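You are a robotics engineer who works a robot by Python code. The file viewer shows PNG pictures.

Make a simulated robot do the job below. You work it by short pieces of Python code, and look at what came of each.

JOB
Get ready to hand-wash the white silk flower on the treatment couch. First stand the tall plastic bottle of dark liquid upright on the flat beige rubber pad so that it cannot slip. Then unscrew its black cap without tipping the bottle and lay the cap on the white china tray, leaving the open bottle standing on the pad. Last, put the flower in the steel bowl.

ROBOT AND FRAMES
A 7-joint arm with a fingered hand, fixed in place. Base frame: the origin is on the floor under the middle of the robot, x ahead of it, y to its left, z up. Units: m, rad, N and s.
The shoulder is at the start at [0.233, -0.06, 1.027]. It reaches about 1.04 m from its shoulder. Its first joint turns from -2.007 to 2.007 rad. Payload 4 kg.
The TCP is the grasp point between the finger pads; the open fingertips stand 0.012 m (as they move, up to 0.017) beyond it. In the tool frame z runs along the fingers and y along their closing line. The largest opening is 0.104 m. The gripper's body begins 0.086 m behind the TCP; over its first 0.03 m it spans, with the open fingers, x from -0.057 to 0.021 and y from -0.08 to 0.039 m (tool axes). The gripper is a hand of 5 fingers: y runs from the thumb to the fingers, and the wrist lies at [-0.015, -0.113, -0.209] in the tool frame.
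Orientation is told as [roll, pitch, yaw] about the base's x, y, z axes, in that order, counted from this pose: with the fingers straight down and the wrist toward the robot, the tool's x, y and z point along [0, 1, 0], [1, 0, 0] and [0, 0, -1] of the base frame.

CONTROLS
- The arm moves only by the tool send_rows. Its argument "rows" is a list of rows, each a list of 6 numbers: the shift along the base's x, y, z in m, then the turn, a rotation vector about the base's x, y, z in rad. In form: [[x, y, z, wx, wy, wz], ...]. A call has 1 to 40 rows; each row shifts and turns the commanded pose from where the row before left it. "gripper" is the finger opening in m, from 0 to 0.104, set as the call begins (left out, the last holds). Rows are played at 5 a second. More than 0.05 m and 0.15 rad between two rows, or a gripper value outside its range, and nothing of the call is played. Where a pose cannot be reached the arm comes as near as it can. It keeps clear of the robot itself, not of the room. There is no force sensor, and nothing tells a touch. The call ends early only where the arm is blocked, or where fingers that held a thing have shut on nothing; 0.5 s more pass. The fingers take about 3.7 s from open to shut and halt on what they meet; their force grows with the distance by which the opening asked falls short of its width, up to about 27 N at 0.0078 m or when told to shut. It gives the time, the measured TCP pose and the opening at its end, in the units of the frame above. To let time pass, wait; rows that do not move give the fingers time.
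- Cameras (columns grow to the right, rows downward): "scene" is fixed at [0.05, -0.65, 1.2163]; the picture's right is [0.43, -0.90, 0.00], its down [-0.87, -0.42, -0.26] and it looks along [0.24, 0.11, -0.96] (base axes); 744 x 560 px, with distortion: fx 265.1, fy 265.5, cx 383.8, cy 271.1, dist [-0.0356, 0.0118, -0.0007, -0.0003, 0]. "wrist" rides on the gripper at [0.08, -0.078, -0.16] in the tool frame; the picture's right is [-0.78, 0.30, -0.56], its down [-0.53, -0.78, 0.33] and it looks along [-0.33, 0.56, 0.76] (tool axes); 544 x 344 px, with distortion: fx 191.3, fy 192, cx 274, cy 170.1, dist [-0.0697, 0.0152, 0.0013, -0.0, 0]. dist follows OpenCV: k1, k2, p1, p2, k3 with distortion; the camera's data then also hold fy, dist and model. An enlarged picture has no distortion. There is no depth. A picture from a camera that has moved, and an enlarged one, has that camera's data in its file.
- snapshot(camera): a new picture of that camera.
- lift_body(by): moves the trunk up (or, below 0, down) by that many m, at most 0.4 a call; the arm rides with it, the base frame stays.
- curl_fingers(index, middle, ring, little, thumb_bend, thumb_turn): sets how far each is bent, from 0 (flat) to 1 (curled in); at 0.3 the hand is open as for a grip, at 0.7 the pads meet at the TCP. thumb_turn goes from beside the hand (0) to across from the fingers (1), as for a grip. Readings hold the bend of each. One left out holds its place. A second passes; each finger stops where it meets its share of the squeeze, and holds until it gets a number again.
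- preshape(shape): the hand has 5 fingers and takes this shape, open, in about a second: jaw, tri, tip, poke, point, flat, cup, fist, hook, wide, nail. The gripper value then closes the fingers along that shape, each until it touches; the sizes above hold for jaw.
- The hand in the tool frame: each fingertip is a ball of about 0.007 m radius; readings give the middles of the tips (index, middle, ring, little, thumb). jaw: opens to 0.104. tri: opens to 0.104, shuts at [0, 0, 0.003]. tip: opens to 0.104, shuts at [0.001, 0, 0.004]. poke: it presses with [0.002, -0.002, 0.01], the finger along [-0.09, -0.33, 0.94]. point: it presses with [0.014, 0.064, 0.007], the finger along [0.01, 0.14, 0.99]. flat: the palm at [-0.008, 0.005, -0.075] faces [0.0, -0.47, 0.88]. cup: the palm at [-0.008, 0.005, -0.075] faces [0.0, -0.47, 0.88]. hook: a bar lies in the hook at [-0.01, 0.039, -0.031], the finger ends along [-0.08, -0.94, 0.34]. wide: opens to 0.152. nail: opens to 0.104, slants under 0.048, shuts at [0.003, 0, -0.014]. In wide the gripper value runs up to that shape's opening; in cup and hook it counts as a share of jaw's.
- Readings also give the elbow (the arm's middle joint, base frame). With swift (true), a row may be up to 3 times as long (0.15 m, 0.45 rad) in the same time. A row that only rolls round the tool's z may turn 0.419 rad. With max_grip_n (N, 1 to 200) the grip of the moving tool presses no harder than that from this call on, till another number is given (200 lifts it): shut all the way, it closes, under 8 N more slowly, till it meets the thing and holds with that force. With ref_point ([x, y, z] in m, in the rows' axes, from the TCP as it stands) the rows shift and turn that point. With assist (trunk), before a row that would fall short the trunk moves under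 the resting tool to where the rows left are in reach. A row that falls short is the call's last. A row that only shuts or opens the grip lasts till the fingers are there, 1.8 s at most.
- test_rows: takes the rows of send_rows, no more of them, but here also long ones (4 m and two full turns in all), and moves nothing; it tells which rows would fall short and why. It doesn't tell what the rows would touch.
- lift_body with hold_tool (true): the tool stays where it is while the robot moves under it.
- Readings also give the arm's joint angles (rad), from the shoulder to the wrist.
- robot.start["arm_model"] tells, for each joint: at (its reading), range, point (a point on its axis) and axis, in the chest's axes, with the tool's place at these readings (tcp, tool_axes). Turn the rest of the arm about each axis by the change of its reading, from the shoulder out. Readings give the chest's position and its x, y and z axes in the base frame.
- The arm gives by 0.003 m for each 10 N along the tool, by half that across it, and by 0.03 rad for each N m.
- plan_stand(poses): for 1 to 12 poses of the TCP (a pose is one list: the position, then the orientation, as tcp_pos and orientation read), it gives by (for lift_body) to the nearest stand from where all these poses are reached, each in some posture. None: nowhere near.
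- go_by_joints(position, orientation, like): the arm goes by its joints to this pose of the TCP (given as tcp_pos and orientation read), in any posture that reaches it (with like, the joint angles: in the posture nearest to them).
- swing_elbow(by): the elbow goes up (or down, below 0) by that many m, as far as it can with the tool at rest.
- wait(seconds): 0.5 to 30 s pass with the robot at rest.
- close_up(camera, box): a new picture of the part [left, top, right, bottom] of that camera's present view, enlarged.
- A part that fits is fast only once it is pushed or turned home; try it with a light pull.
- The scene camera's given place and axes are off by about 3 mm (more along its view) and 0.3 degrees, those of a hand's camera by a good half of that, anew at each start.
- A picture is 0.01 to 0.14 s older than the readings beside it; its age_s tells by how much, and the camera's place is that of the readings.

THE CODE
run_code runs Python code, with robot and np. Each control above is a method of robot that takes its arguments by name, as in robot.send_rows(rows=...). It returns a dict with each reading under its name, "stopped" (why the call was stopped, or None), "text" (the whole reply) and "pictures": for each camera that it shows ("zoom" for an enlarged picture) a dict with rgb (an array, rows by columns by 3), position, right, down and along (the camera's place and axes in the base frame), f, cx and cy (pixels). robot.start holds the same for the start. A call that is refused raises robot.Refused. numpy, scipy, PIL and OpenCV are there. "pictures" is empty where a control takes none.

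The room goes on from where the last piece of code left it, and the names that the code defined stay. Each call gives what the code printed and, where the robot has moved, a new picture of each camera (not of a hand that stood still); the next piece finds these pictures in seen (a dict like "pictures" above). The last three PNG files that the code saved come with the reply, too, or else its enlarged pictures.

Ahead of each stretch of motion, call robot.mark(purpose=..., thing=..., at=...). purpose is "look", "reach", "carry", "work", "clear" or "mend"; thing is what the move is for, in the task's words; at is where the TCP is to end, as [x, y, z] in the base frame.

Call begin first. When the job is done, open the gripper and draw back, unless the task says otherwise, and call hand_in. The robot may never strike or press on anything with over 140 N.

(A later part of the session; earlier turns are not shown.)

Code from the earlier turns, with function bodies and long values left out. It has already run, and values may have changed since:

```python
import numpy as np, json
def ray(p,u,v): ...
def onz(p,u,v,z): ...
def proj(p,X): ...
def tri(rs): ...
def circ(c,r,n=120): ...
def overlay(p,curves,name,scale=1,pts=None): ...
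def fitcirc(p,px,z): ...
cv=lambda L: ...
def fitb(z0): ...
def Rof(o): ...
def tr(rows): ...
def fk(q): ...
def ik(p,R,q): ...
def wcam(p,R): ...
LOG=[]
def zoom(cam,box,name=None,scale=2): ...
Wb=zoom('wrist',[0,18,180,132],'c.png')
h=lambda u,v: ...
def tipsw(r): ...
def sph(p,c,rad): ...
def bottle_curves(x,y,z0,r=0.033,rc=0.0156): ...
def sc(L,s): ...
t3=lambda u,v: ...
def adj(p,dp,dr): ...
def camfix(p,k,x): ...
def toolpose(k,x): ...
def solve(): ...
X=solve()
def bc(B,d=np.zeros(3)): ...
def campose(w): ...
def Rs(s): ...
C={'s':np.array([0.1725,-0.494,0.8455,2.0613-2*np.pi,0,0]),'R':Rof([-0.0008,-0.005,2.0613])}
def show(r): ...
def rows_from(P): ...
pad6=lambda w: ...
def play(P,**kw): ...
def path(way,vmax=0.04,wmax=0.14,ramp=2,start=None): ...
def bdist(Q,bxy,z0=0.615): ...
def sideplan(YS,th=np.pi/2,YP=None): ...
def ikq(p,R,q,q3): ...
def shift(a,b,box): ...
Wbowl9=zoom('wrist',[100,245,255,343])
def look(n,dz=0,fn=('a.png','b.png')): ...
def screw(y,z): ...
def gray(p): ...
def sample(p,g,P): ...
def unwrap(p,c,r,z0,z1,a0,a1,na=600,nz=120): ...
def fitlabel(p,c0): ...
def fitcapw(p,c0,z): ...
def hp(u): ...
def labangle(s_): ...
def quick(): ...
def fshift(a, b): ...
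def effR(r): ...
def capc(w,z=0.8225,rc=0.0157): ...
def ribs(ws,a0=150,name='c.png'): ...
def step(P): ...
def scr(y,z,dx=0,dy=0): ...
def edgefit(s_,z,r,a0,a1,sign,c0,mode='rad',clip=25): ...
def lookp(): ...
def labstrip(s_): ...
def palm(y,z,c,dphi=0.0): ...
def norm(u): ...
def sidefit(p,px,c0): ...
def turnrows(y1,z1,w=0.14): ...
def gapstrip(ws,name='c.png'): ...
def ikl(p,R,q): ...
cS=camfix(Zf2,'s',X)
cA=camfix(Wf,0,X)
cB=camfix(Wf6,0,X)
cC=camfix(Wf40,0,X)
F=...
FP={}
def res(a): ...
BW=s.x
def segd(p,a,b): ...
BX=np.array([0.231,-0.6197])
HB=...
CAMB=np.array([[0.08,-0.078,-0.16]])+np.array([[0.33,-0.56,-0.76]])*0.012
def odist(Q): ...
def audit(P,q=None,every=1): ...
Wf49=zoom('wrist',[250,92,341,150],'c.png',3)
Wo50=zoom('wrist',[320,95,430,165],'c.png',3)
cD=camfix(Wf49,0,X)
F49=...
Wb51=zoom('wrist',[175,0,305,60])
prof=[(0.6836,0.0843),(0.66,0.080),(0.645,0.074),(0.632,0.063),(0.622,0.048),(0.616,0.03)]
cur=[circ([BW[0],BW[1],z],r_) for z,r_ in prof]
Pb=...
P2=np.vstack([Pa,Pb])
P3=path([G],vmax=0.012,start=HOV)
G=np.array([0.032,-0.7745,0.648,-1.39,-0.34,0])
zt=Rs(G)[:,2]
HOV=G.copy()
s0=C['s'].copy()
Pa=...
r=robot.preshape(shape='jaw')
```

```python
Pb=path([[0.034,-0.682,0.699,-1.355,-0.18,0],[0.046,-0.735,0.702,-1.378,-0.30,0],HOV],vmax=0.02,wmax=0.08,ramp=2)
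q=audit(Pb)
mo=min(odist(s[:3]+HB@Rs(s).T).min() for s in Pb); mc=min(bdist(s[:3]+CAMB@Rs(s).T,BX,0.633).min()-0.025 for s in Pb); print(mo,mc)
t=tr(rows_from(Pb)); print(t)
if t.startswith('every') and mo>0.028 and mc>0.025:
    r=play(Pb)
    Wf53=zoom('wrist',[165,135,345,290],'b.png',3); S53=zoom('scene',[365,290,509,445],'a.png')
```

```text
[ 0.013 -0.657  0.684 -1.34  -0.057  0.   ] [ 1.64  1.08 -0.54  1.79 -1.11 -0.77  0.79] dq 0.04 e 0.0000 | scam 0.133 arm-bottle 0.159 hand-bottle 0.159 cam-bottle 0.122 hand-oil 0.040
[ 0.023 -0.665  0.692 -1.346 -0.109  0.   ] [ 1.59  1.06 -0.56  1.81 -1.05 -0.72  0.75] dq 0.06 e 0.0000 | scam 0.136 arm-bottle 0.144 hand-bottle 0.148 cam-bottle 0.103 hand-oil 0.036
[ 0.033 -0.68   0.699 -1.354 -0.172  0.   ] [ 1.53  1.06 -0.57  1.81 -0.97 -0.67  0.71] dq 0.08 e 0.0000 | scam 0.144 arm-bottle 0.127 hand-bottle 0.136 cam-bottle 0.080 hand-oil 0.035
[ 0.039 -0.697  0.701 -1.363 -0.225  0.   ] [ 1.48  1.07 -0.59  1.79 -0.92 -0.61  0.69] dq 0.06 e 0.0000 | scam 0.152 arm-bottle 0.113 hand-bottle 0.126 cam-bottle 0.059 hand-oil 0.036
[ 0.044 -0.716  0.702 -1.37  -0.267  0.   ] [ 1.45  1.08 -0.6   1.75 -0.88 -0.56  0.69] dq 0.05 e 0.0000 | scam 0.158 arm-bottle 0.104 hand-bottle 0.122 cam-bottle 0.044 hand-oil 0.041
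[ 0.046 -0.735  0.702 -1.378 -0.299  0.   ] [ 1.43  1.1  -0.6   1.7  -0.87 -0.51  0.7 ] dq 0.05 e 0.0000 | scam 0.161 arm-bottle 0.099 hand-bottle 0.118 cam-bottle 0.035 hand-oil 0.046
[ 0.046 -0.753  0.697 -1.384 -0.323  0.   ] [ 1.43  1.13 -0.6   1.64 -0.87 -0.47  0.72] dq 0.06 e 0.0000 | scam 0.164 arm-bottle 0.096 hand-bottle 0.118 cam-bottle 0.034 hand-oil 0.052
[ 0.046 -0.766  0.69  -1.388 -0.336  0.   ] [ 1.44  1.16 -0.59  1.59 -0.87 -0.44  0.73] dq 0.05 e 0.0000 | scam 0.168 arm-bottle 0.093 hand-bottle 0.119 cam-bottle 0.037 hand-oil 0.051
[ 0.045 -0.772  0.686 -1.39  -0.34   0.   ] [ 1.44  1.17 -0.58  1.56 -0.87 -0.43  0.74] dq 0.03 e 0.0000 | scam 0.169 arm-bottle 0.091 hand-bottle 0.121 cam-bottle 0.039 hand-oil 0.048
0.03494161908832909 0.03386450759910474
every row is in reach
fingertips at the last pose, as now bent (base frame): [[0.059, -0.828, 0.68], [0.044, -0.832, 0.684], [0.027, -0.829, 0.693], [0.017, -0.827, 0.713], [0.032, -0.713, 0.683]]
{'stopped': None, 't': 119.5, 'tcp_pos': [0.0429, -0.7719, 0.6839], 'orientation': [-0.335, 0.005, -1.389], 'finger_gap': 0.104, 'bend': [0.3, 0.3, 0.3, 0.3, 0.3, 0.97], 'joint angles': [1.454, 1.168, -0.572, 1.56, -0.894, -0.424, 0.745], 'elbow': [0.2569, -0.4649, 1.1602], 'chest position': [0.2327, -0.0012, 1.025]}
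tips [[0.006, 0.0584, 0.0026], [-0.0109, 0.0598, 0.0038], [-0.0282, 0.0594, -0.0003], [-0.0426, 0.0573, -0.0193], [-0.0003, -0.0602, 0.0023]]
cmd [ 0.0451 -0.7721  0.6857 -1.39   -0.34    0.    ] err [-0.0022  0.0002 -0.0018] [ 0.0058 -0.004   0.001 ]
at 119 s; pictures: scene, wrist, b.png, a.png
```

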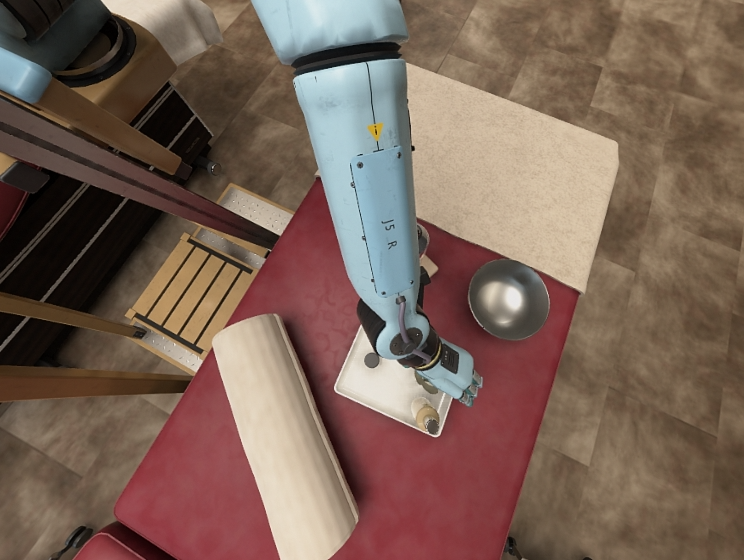

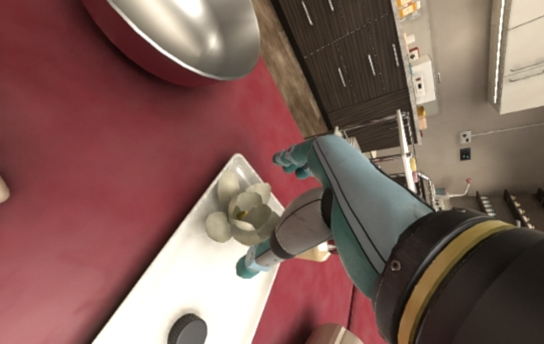

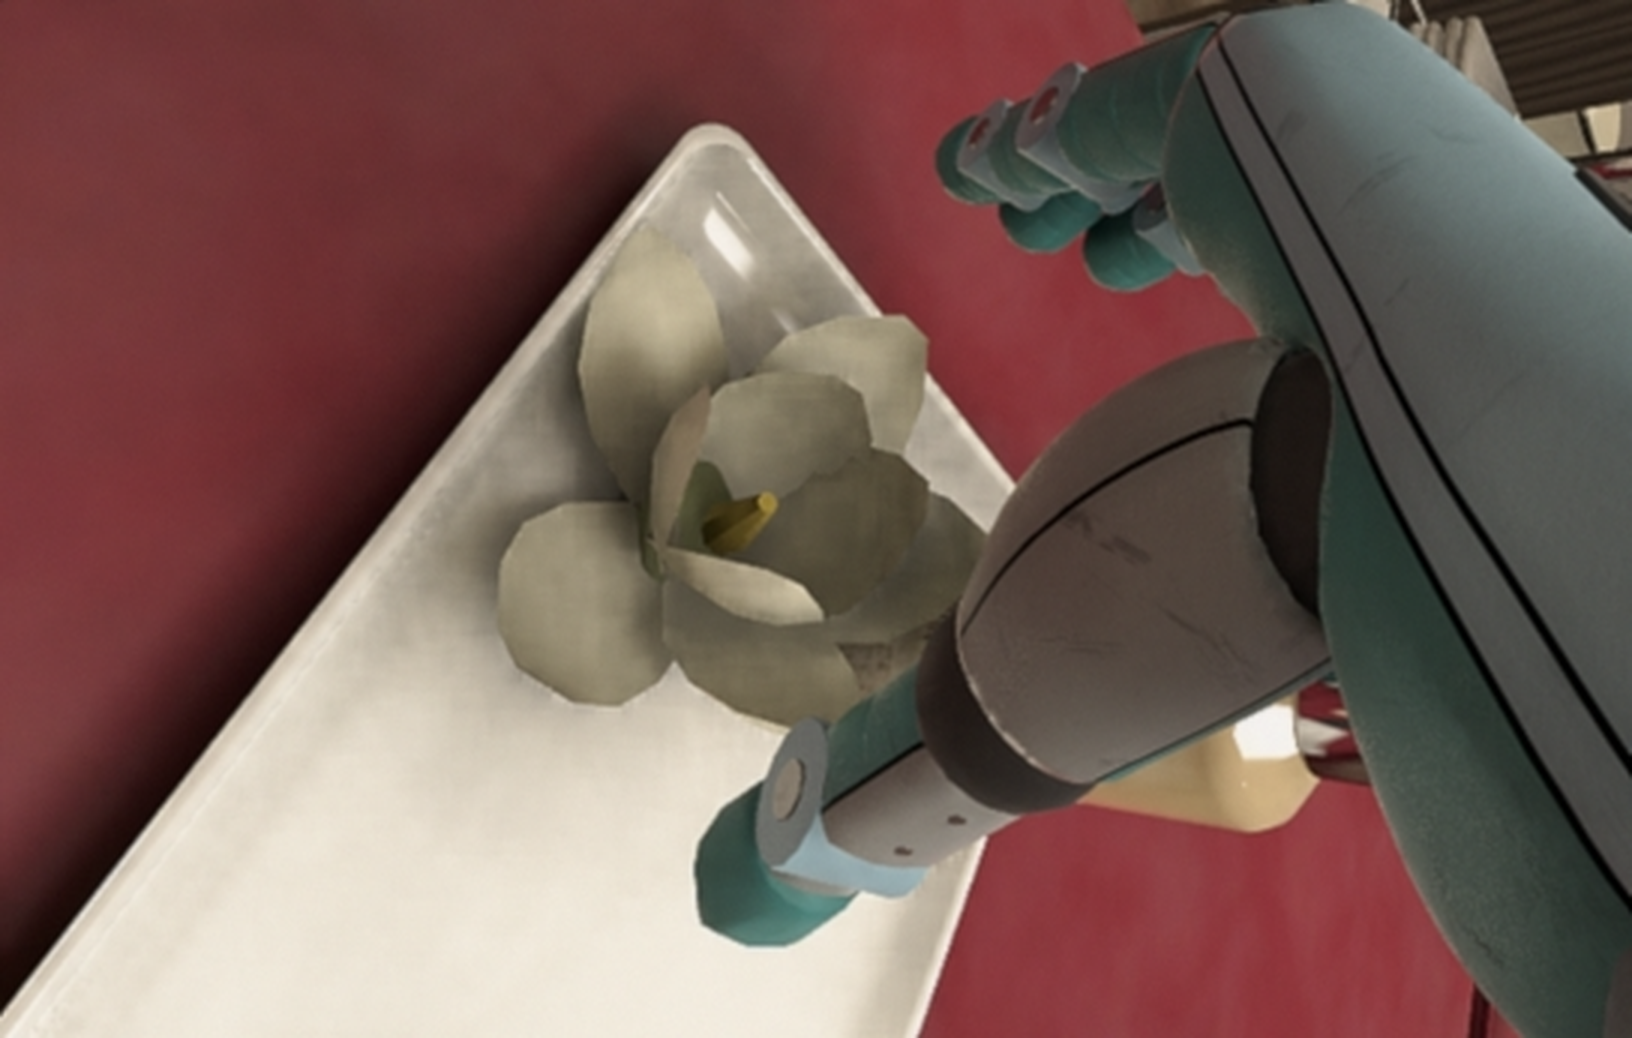

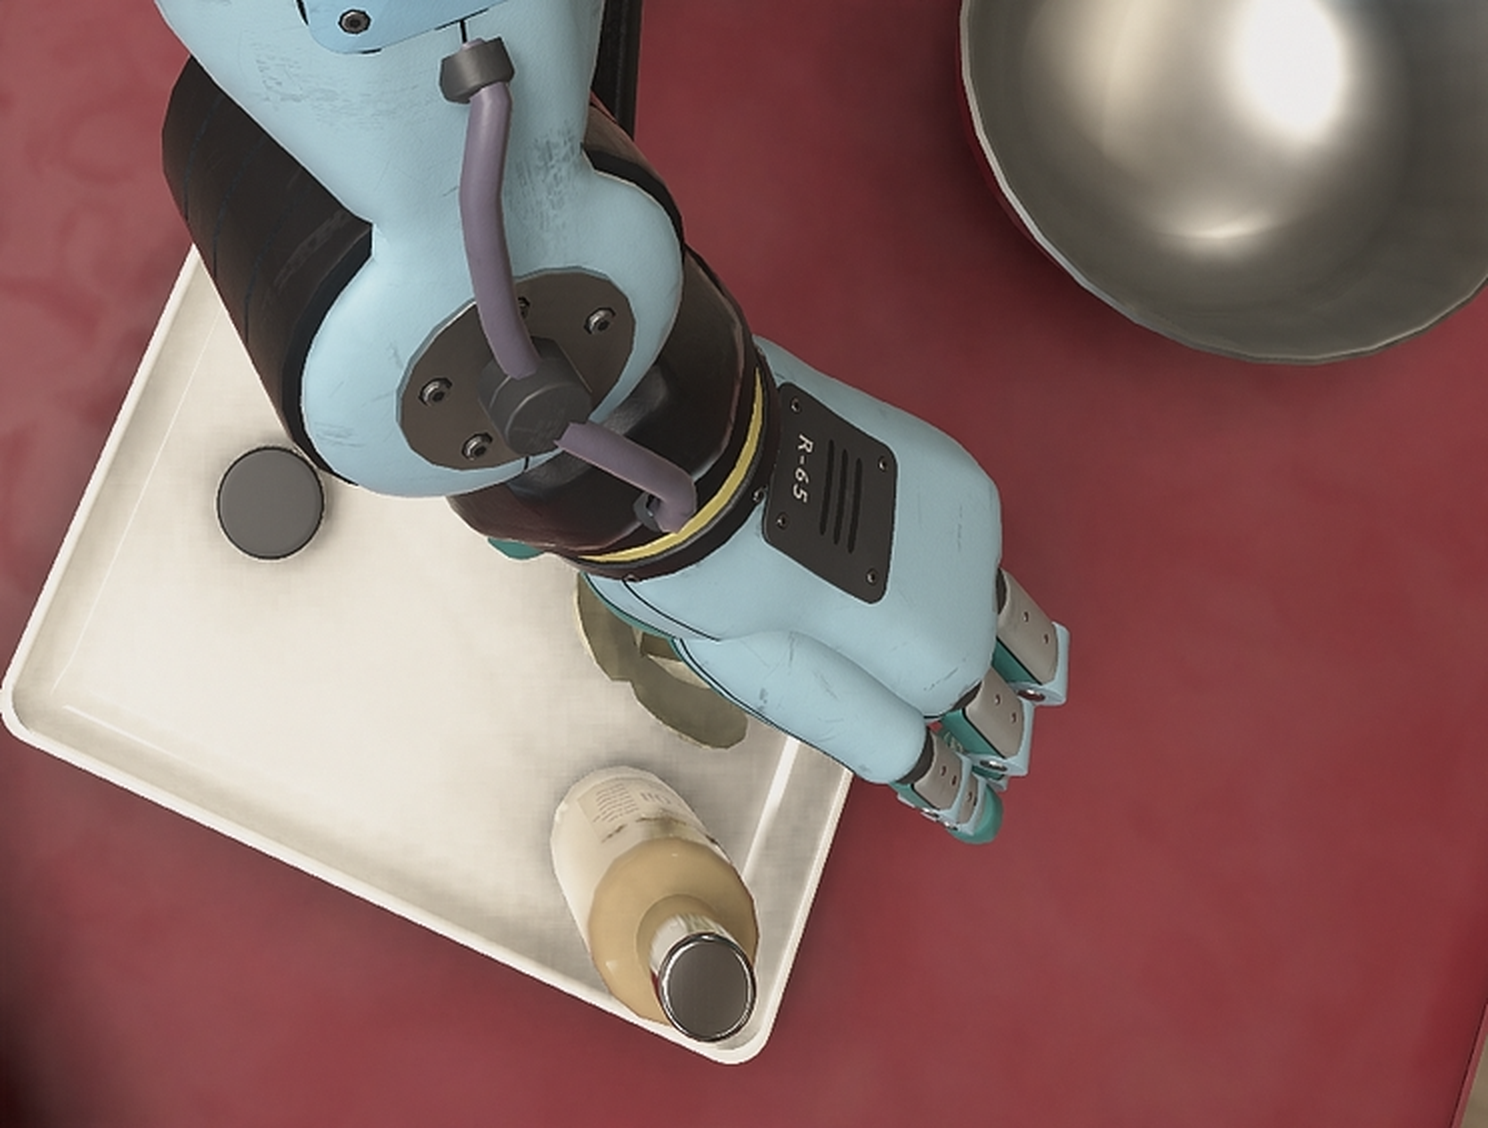

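```python
cE=camfix(Wf53,0,X); print(campose(Wf53))
F53={'pistil':(766,500),'D':(915,328),'iD':(850,388),'iE':(915,470),'iB':(815,598),'Cc':(645,228)}
for k,q53 in F53.items():
    v=F[k]; a=tri([ray(cE,*t3(*q53)),ray(cS,*h(*v[0]))])
    b=tri([ray(cE,*t3(*q53)),ray(cC,*t3(*v[3])),ray(cA,*t3(*v[1]))]+([ray(cD,*t3(*F49[k]))] if k in F49 else []))
    print(k,a,b)
e=np.array([-0.002,0.0003,-0.001])
Gm=G.copy(); Gm[:3]+=e
tp=np.array(LOG[-1]['fingertips'])
T0=Gm[:3]+tp@Rs(Gm).T; tc=tp.copy(); tc[:4,1]-=0.013; tc[4,1]+=0.013; tc[:,2]+=0.002; T1=Gm[:3]+tc@Rs(Gm).T
print(T0,T1)
overlay(cS,[sph(cS,t,0.0075) for t in T0]+[circ([0,0,0],0.001)]*2+[sph(cS,t,0.0075) for t in T1],'a.png',2)
overlay(cE,[sph(cE,t,0.0075) for t in tipsw(LOG[-1])]+[circ([0,0,0],0.001)]*2+[sph(cE,t,0.0075) for t in T1],'b.png',3)
overlay(cD,[sph(cD,t,0.0075) for t in T1],'c.png',3)
```

```text
(array([ 0.0436, -0.7703,  0.6848]), array([-0.3362,  0.0065, -1.3891]))
pistil (array([ 0.0338, -0.7687,  0.645 ]), [0.0002616355959807951, 0.00026163559598056977]) (array([ 0.0312, -0.771 ,  0.6385]), [0.0019711055959334353, 0.00023861767112361656, 0.0017500409544779466])
D (array([ 0.0348, -0.8116,  0.6575]), [0.0009499614456885626, 0.0009499614456885735]) (array([ 0.0311, -0.8155,  0.6508]), [0.0015838451478344766, 0.0012323158790270418, 0.0024353005003668634, 0.0019291567873204545])
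iD (array([ 0.0485, -0.7803,  0.6688]), [0.00034387131766677005, 0.00034387131766683315]) (array([ 0.0385, -0.7917,  0.6537]), [0.0008448591784385198, 0.0008242079379359735, 0.0015180611633277706, 0.000860111165862036])
iE (array([ 0.0239, -0.7809,  0.6662]), [0.0023893114077669143, 0.0023893114077667707]) (array([ 0.0232, -0.7826,  0.6654]), [0.0014922743256669372, 0.001614293718225141, 0.002734786873110161, 0.0030601978904872956])
iB (array([ 0.0311, -0.7519,  0.6663]), [0.0003081659134671139, 0.0003081659134670905]) (array([ 0.0309, -0.7533,  0.6616]), [0.0030560412069111807, 0.0026741851853815486, 0.0021849186545111125, 0.0028176630666283185])
Cc (array([ 0.0819, -0.7898,  0.6377]), [5.5555401537024075e-05, 5.5555401536956746e-05]) (array([ 0.0794, -0.7948,  0.6311]), [0.00045934503820224557, 0.0025610944302603203, 0.0016291329081604773, 0.0010810341767258514])
[[ 0.0452 -0.8308  0.6425]
 [ 0.0294 -0.8351  0.6471]
 [ 0.0146 -0.8374  0.6567]
 [ 0.0071 -0.8366  0.6794]
 [ 0.0181 -0.7152  0.6449]] [[ 0.0422 -0.8181  0.6407]
 [ 0.0264 -0.8224  0.6452]
 [ 0.0116 -0.8247  0.6548]
 [ 0.0041 -0.824   0.6775]
 [ 0.0198 -0.7281  0.643 ]]
at 119 s; pictures: a.png, b.png, c.png
```

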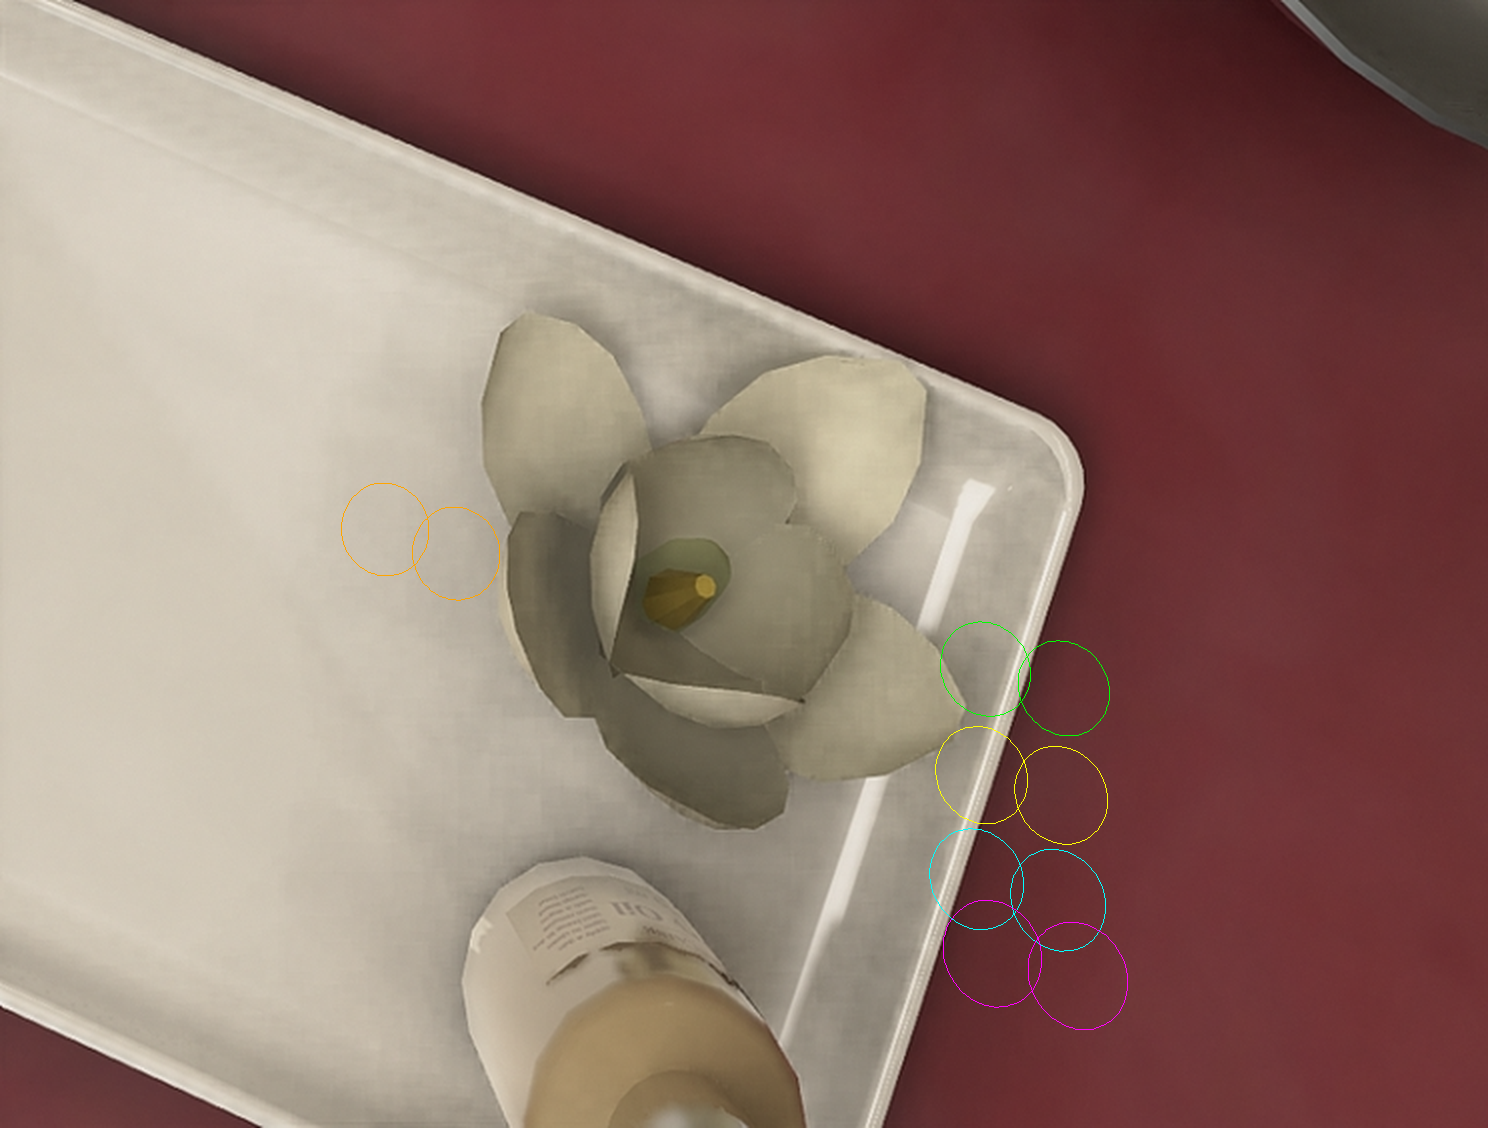

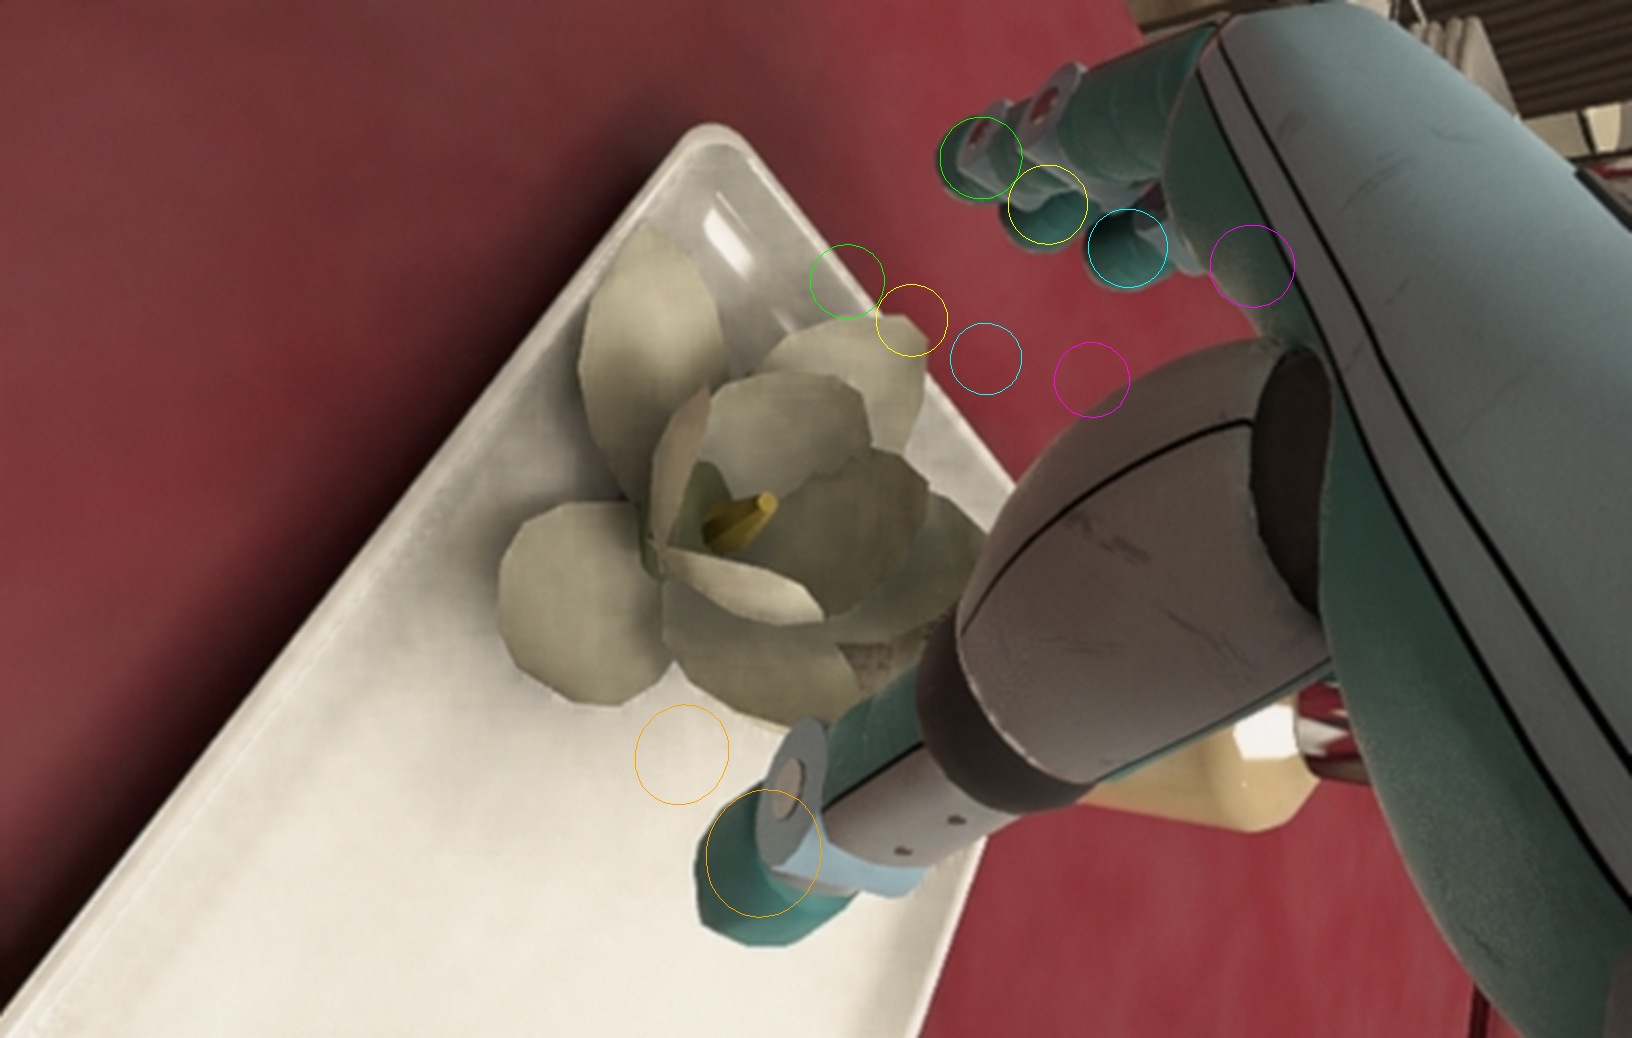

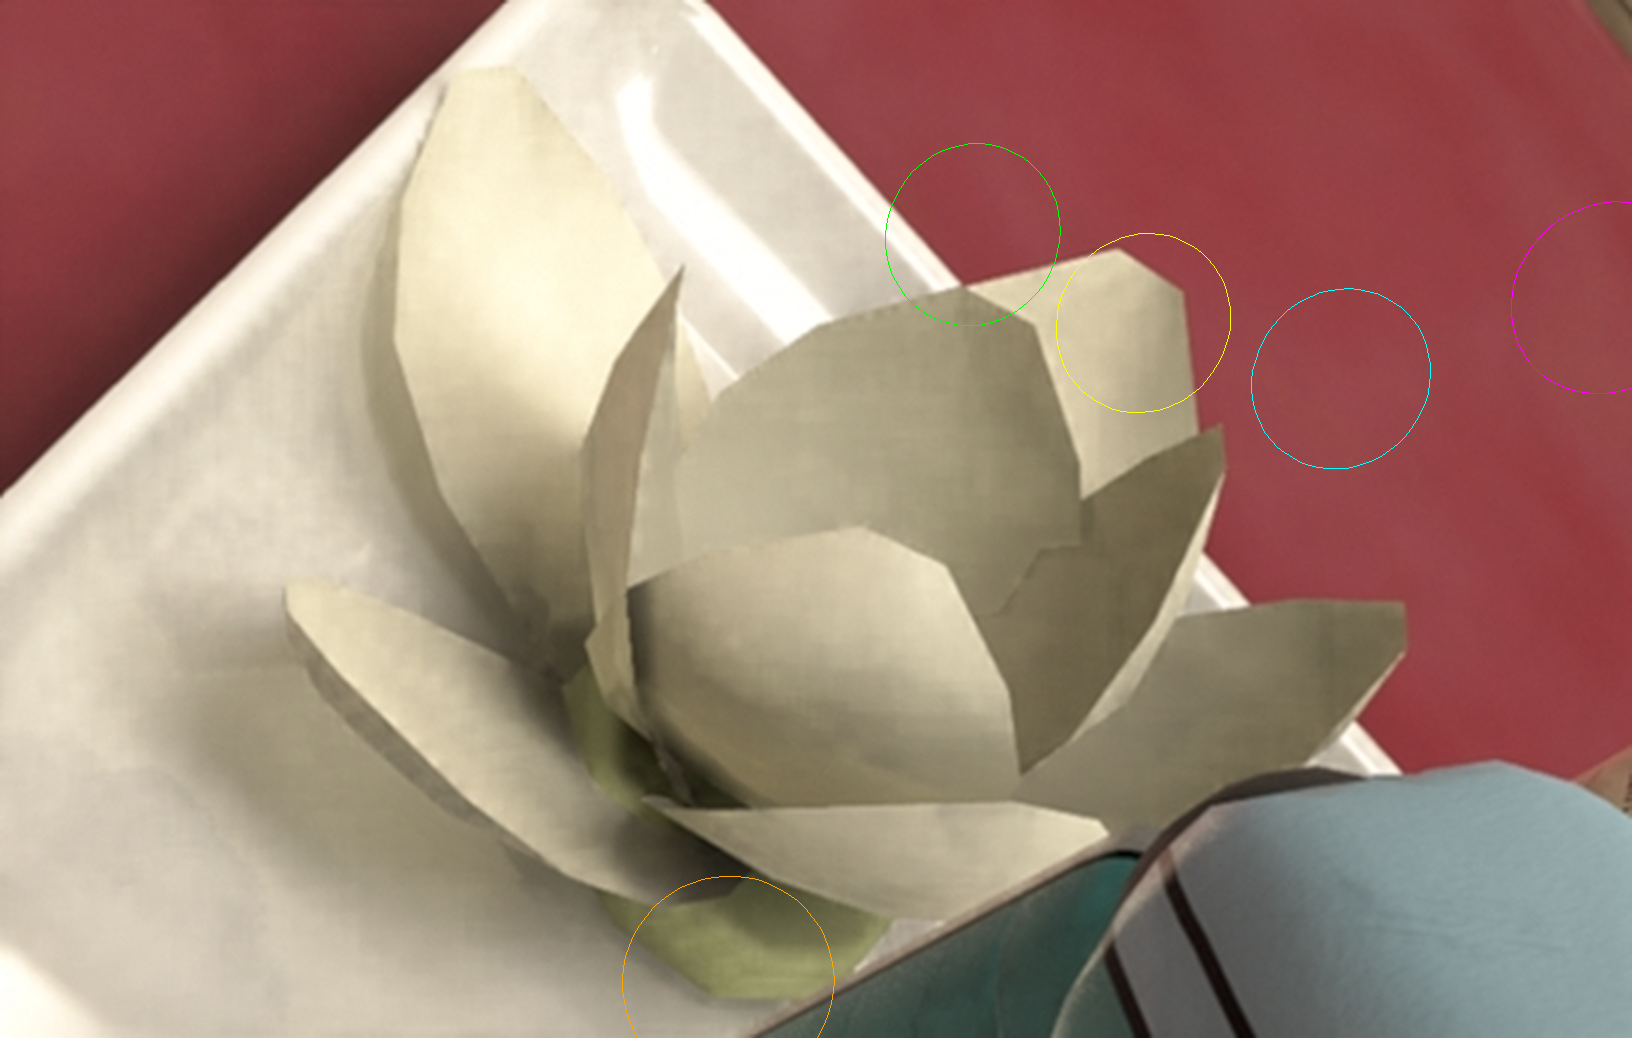

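```python
G=np.array([0.030,-0.7745,0.6498,-1.39,-0.34,0])
P3=path([G],vmax=0.010,ramp=2); q=audit(P3,every=3)
r=play(P3); assert r['stopped'] is None
Wf54=zoom('wrist',[185,140,335,285],'a.png',3)
```

```text
[ 0.044 -0.772  0.682 -1.39  -0.34   0.   ] [ 1.45  1.18 -0.58  1.55 -0.87 -0.43  0.74] dq 0.03 e 0.0000 | scam 0.170 arm-bottle 0.090 hand-bottle 0.122 cam-bottle 0.038 hand-oil 0.045
[ 0.034 -0.774  0.66  -1.39  -0.34   0.   ] [ 1.46  1.23 -0.58  1.52 -0.84 -0.44  0.72] dq 0.02 e 0.0000 | scam 0.178 arm-bottle 0.085 hand-bottle 0.131 cam-bottle 0.036 hand-oil 0.029
[ 0.03  -0.774  0.65  -1.39  -0.34   0.   ] [ 1.47  1.26 -0.59  1.5  -0.83 -0.45  0.72] dq 0.01 e 0.0000 | scam 0.182 arm-bottle 0.082 hand-bottle 0.135 cam-bottle 0.038 hand-oil 0.025
{'stopped': None, 't': 121.2, 'tcp_pos': [0.0286, -0.7762, 0.6493], 'orientation': [-0.337, 0.004, -1.388], 'finger_gap': 0.104, 'bend': [0.3, 0.3, 0.3, 0.3, 0.3, 0.97], 'joint angles': [1.482, 1.248, -0.576, 1.499, -0.85, -0.447, 0.723], 'elbow': [0.2456, -0.4718, 1.1277], 'chest position': [0.2327, -0.0012, 1.025]}
tips [[0.006, 0.0584, 0.0026], [-0.0109, 0.0598, 0.0038], [-0.0282, 0.0594, -0.0003], [-0.0426, 0.0573, -0.0193], [-0.0003, -0.0602, 0.0023]]
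cmd [ 0.03   -0.7745  0.6498 -1.39   -0.34    0.    ] err [-0.0014 -0.0017 -0.0005] [ 0.0045 -0.0022  0.002 ]
at 121 s; pictures: scene, wrist, a.png
```

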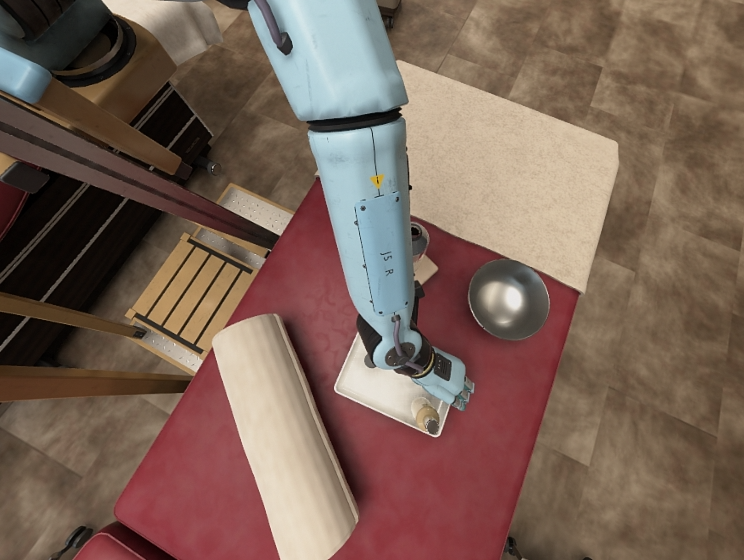

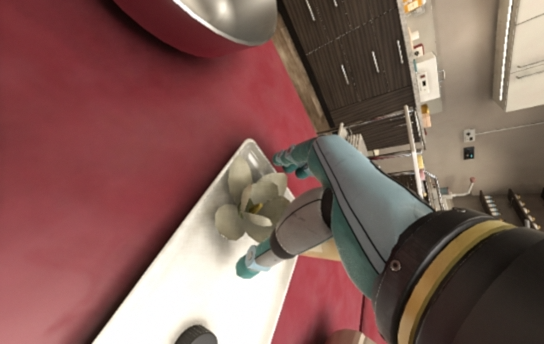

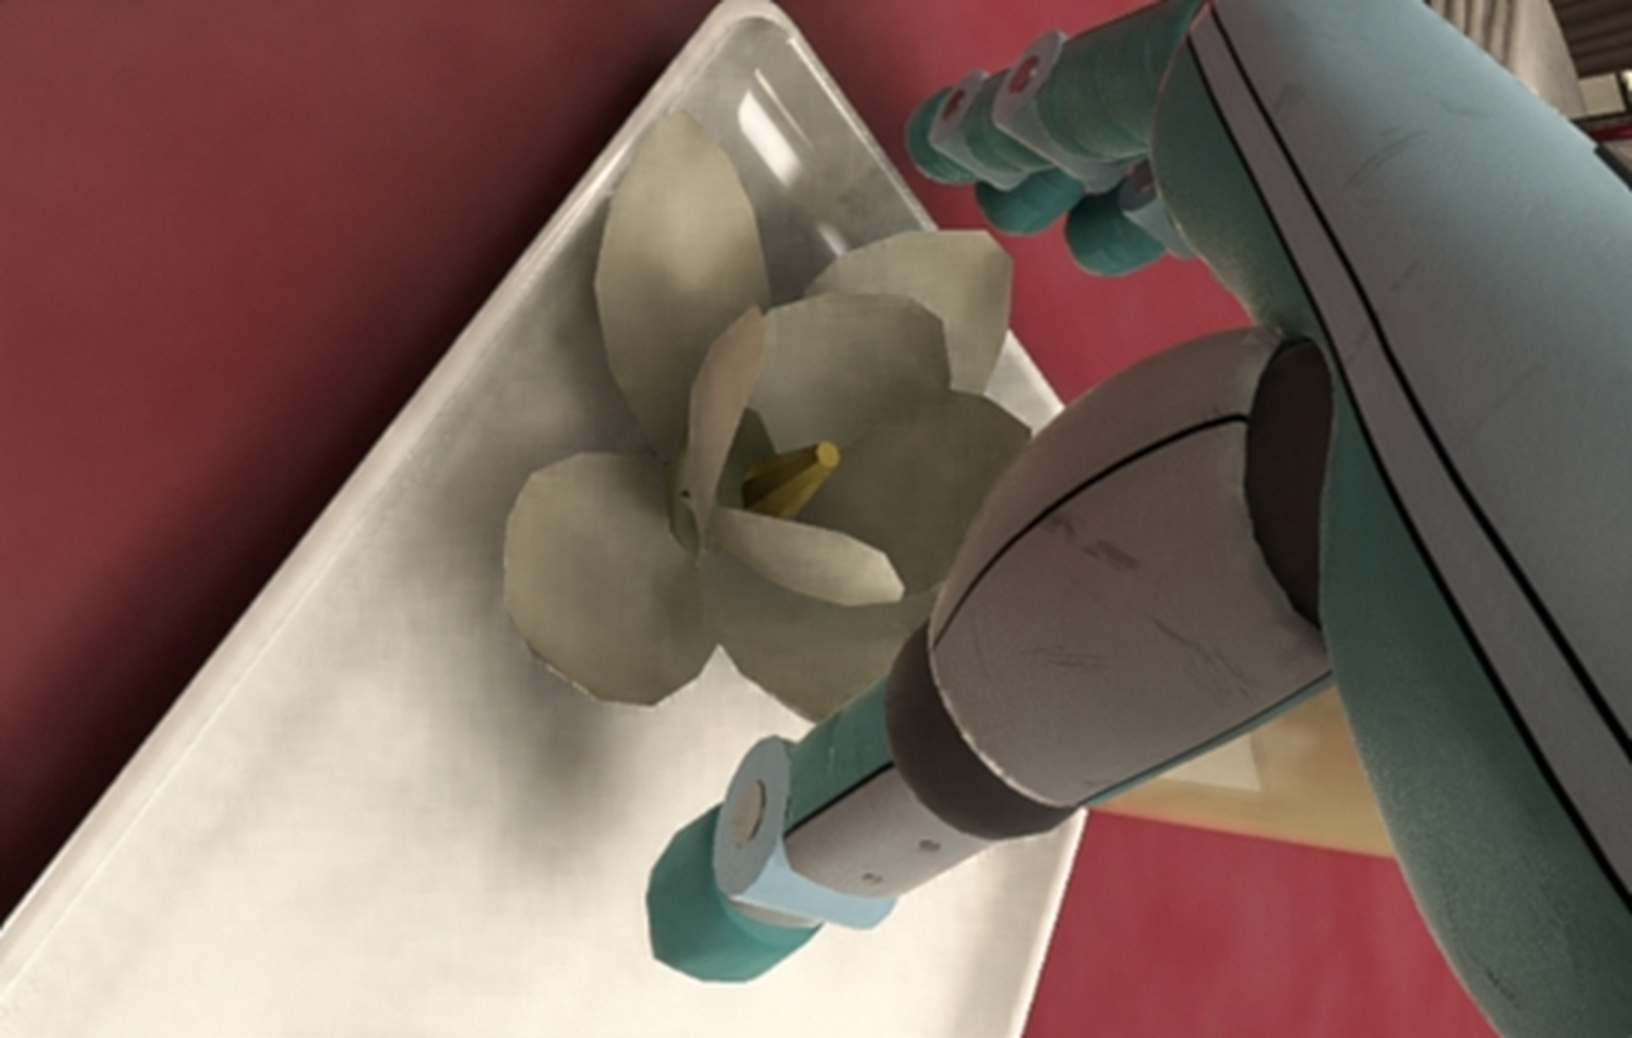

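```python
r=play([C['s']]*7,gripper=0.058,max_grip_n=5)
Wf55=zoom('wrist',[185,140,335,285],'a.png',3); S55=zoom('scene',[385,330,499,445],'b.png')
```

```text
{'stopped': None, 't': 123.8, 'tcp_pos': [0.0287, -0.7764, 0.6494], 'orientation': [-0.337, 0.004, -1.388], 'finger_gap': 0.0636, 'bend': [0.47, 0.48, 0.51, 0.52, 0.44, 0.99], 'joint angles': [1.482, 1.248, -0.576, 1.499, -0.848, -0.447, 0.723], 'elbow': [0.2487, -0.4738, 1.1282], 'chest position': [0.2327, -0.0012, 1.025]}
tips [[0.0068, 0.0372, 0.0041], [-0.0111, 0.0355, 0.0034], [-0.0283, 0.0318, 0.0006], [-0.0423, 0.0332, -0.0119], [-0.0006, -0.0431, 0.0033]]
cmd [ 0.03   -0.7745  0.6498 -1.39   -0.34    0.    ] err [-0.0013 -0.0019 -0.0004] [ 0.0045 -0.0022  0.002 ]
at 124 s; pictures: scene, wrist, a.png, b.png
```

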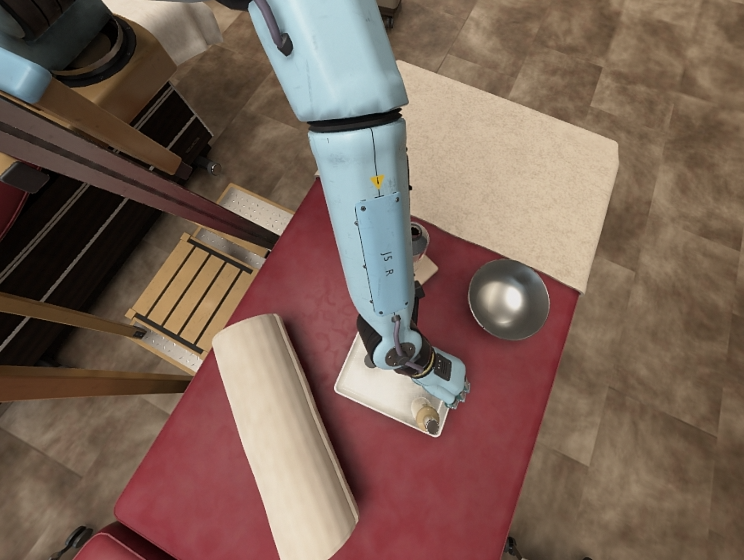

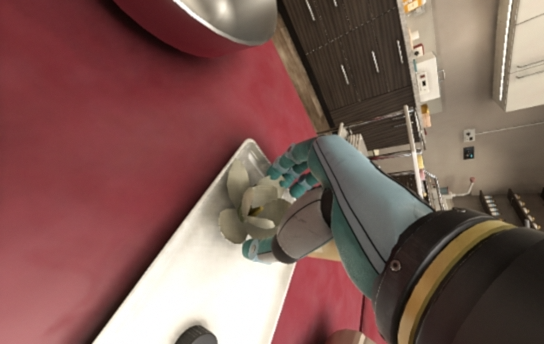

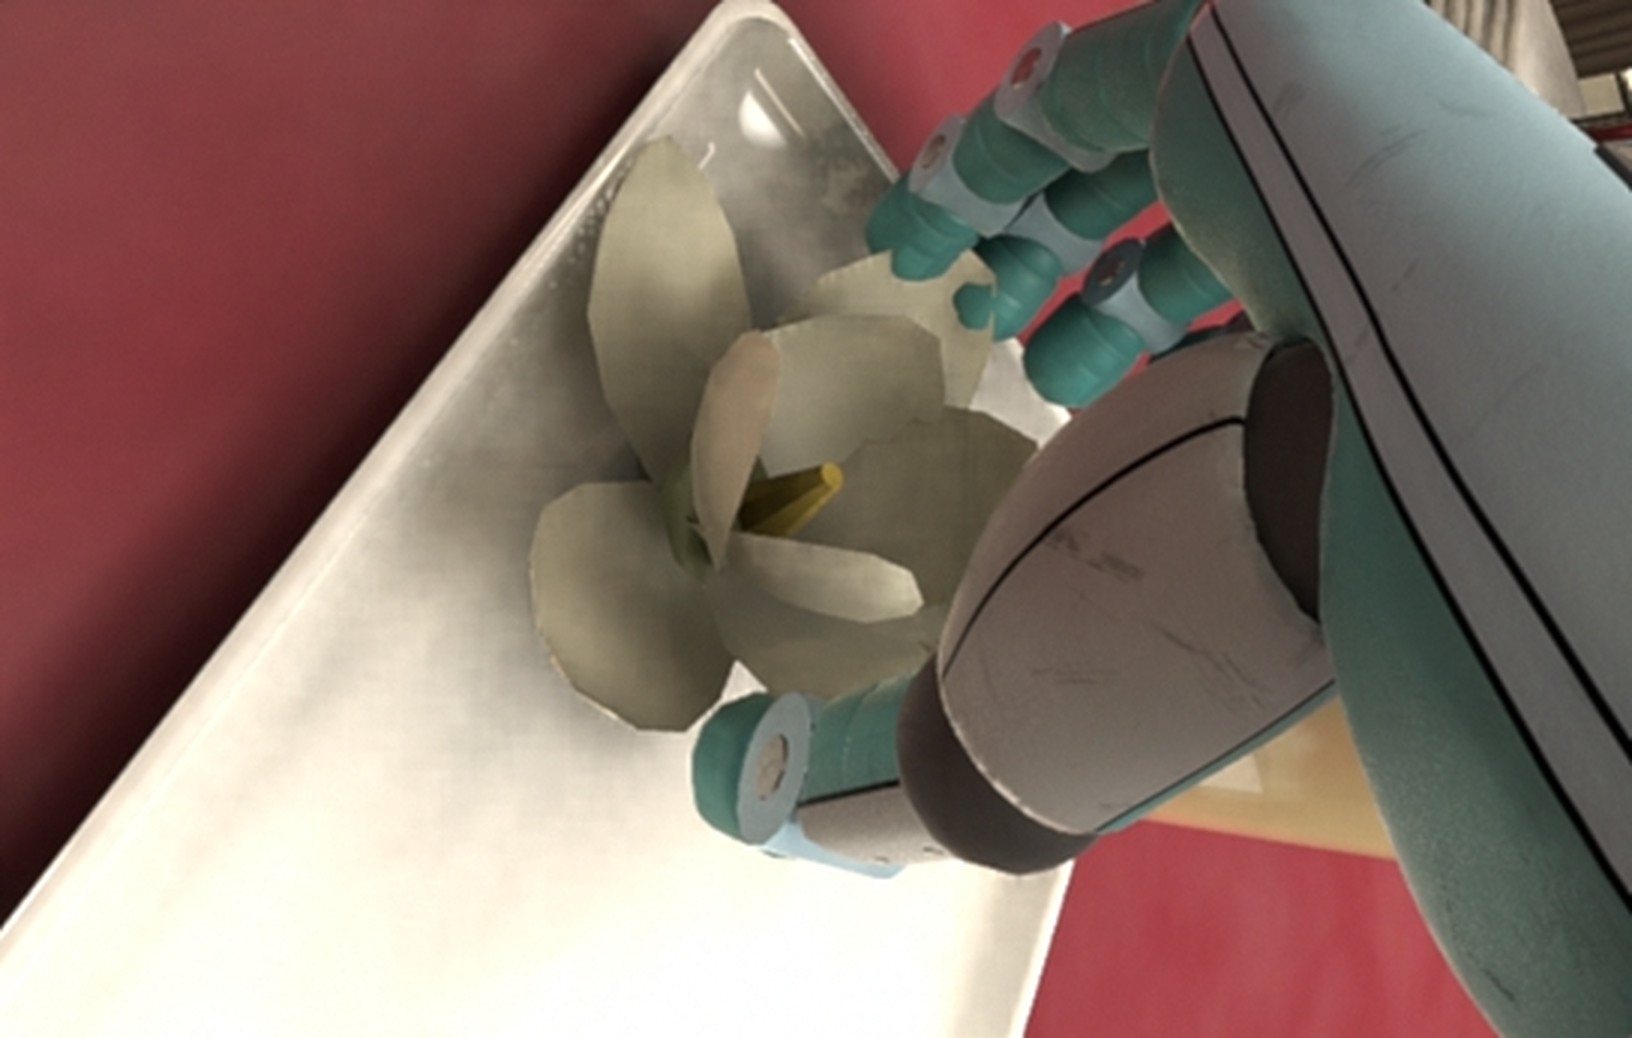

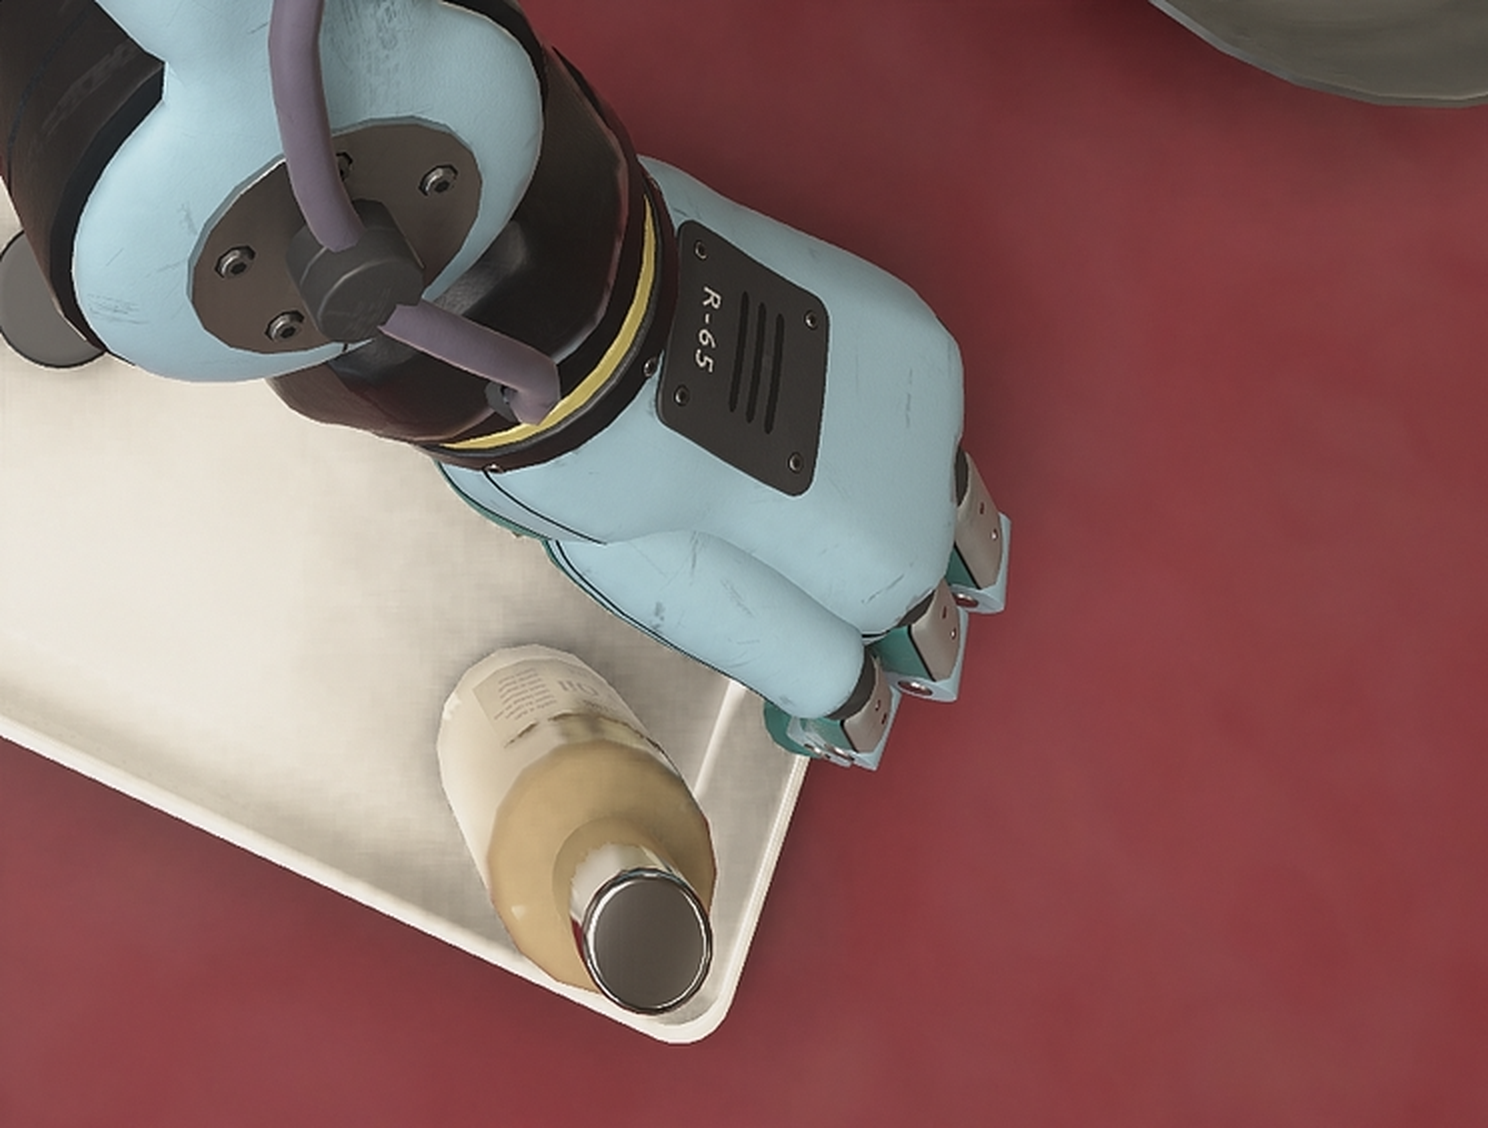

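```python
robot.mark(purpose='carry',thing='white silk flower',at=[0.235,-0.847,0.652])
s0=C['s'].copy(); d=np.array([0.25,-0.1,1,0,0,0])
r=play([s0+d*a for a in (0.0005,0.002,0.006,0.012,0.019,0.024)],gripper=0.048,max_grip_n=5)
Wf56=zoom('wrist',[185,140,335,285],'a.png',3)
```

```text
{'stopped': None, 't': 125.5, 'tcp_pos': [0.0342, -0.7758, 0.6727], 'orientation': [-0.337, 0.004, -1.388], 'finger_gap': 0.0624, 'bend': [0.49, 0.49, 0.54, 0.53, 0.43, 0.99], 'joint angles': [1.478, 1.196, -0.562, 1.524, -0.894, -0.422, 0.742], 'elbow': [0.2508, -0.4672, 1.1524], 'chest position': [0.2327, -0.0012, 1.025]}
tips [[0.006, 0.0343, 0.0047], [-0.0112, 0.0338, 0.0042], [-0.0283, 0.0283, 0.001], [-0.042, 0.0314, -0.0123], [0.0, -0.0407, 0.0041]]
cmd [ 0.036  -0.7769  0.6738 -1.39   -0.34    0.    ] err [-0.0018  0.0011 -0.0011] [ 0.0045 -0.0022  0.002 ]
at 125 s; pictures: scene, wrist, a.png
```

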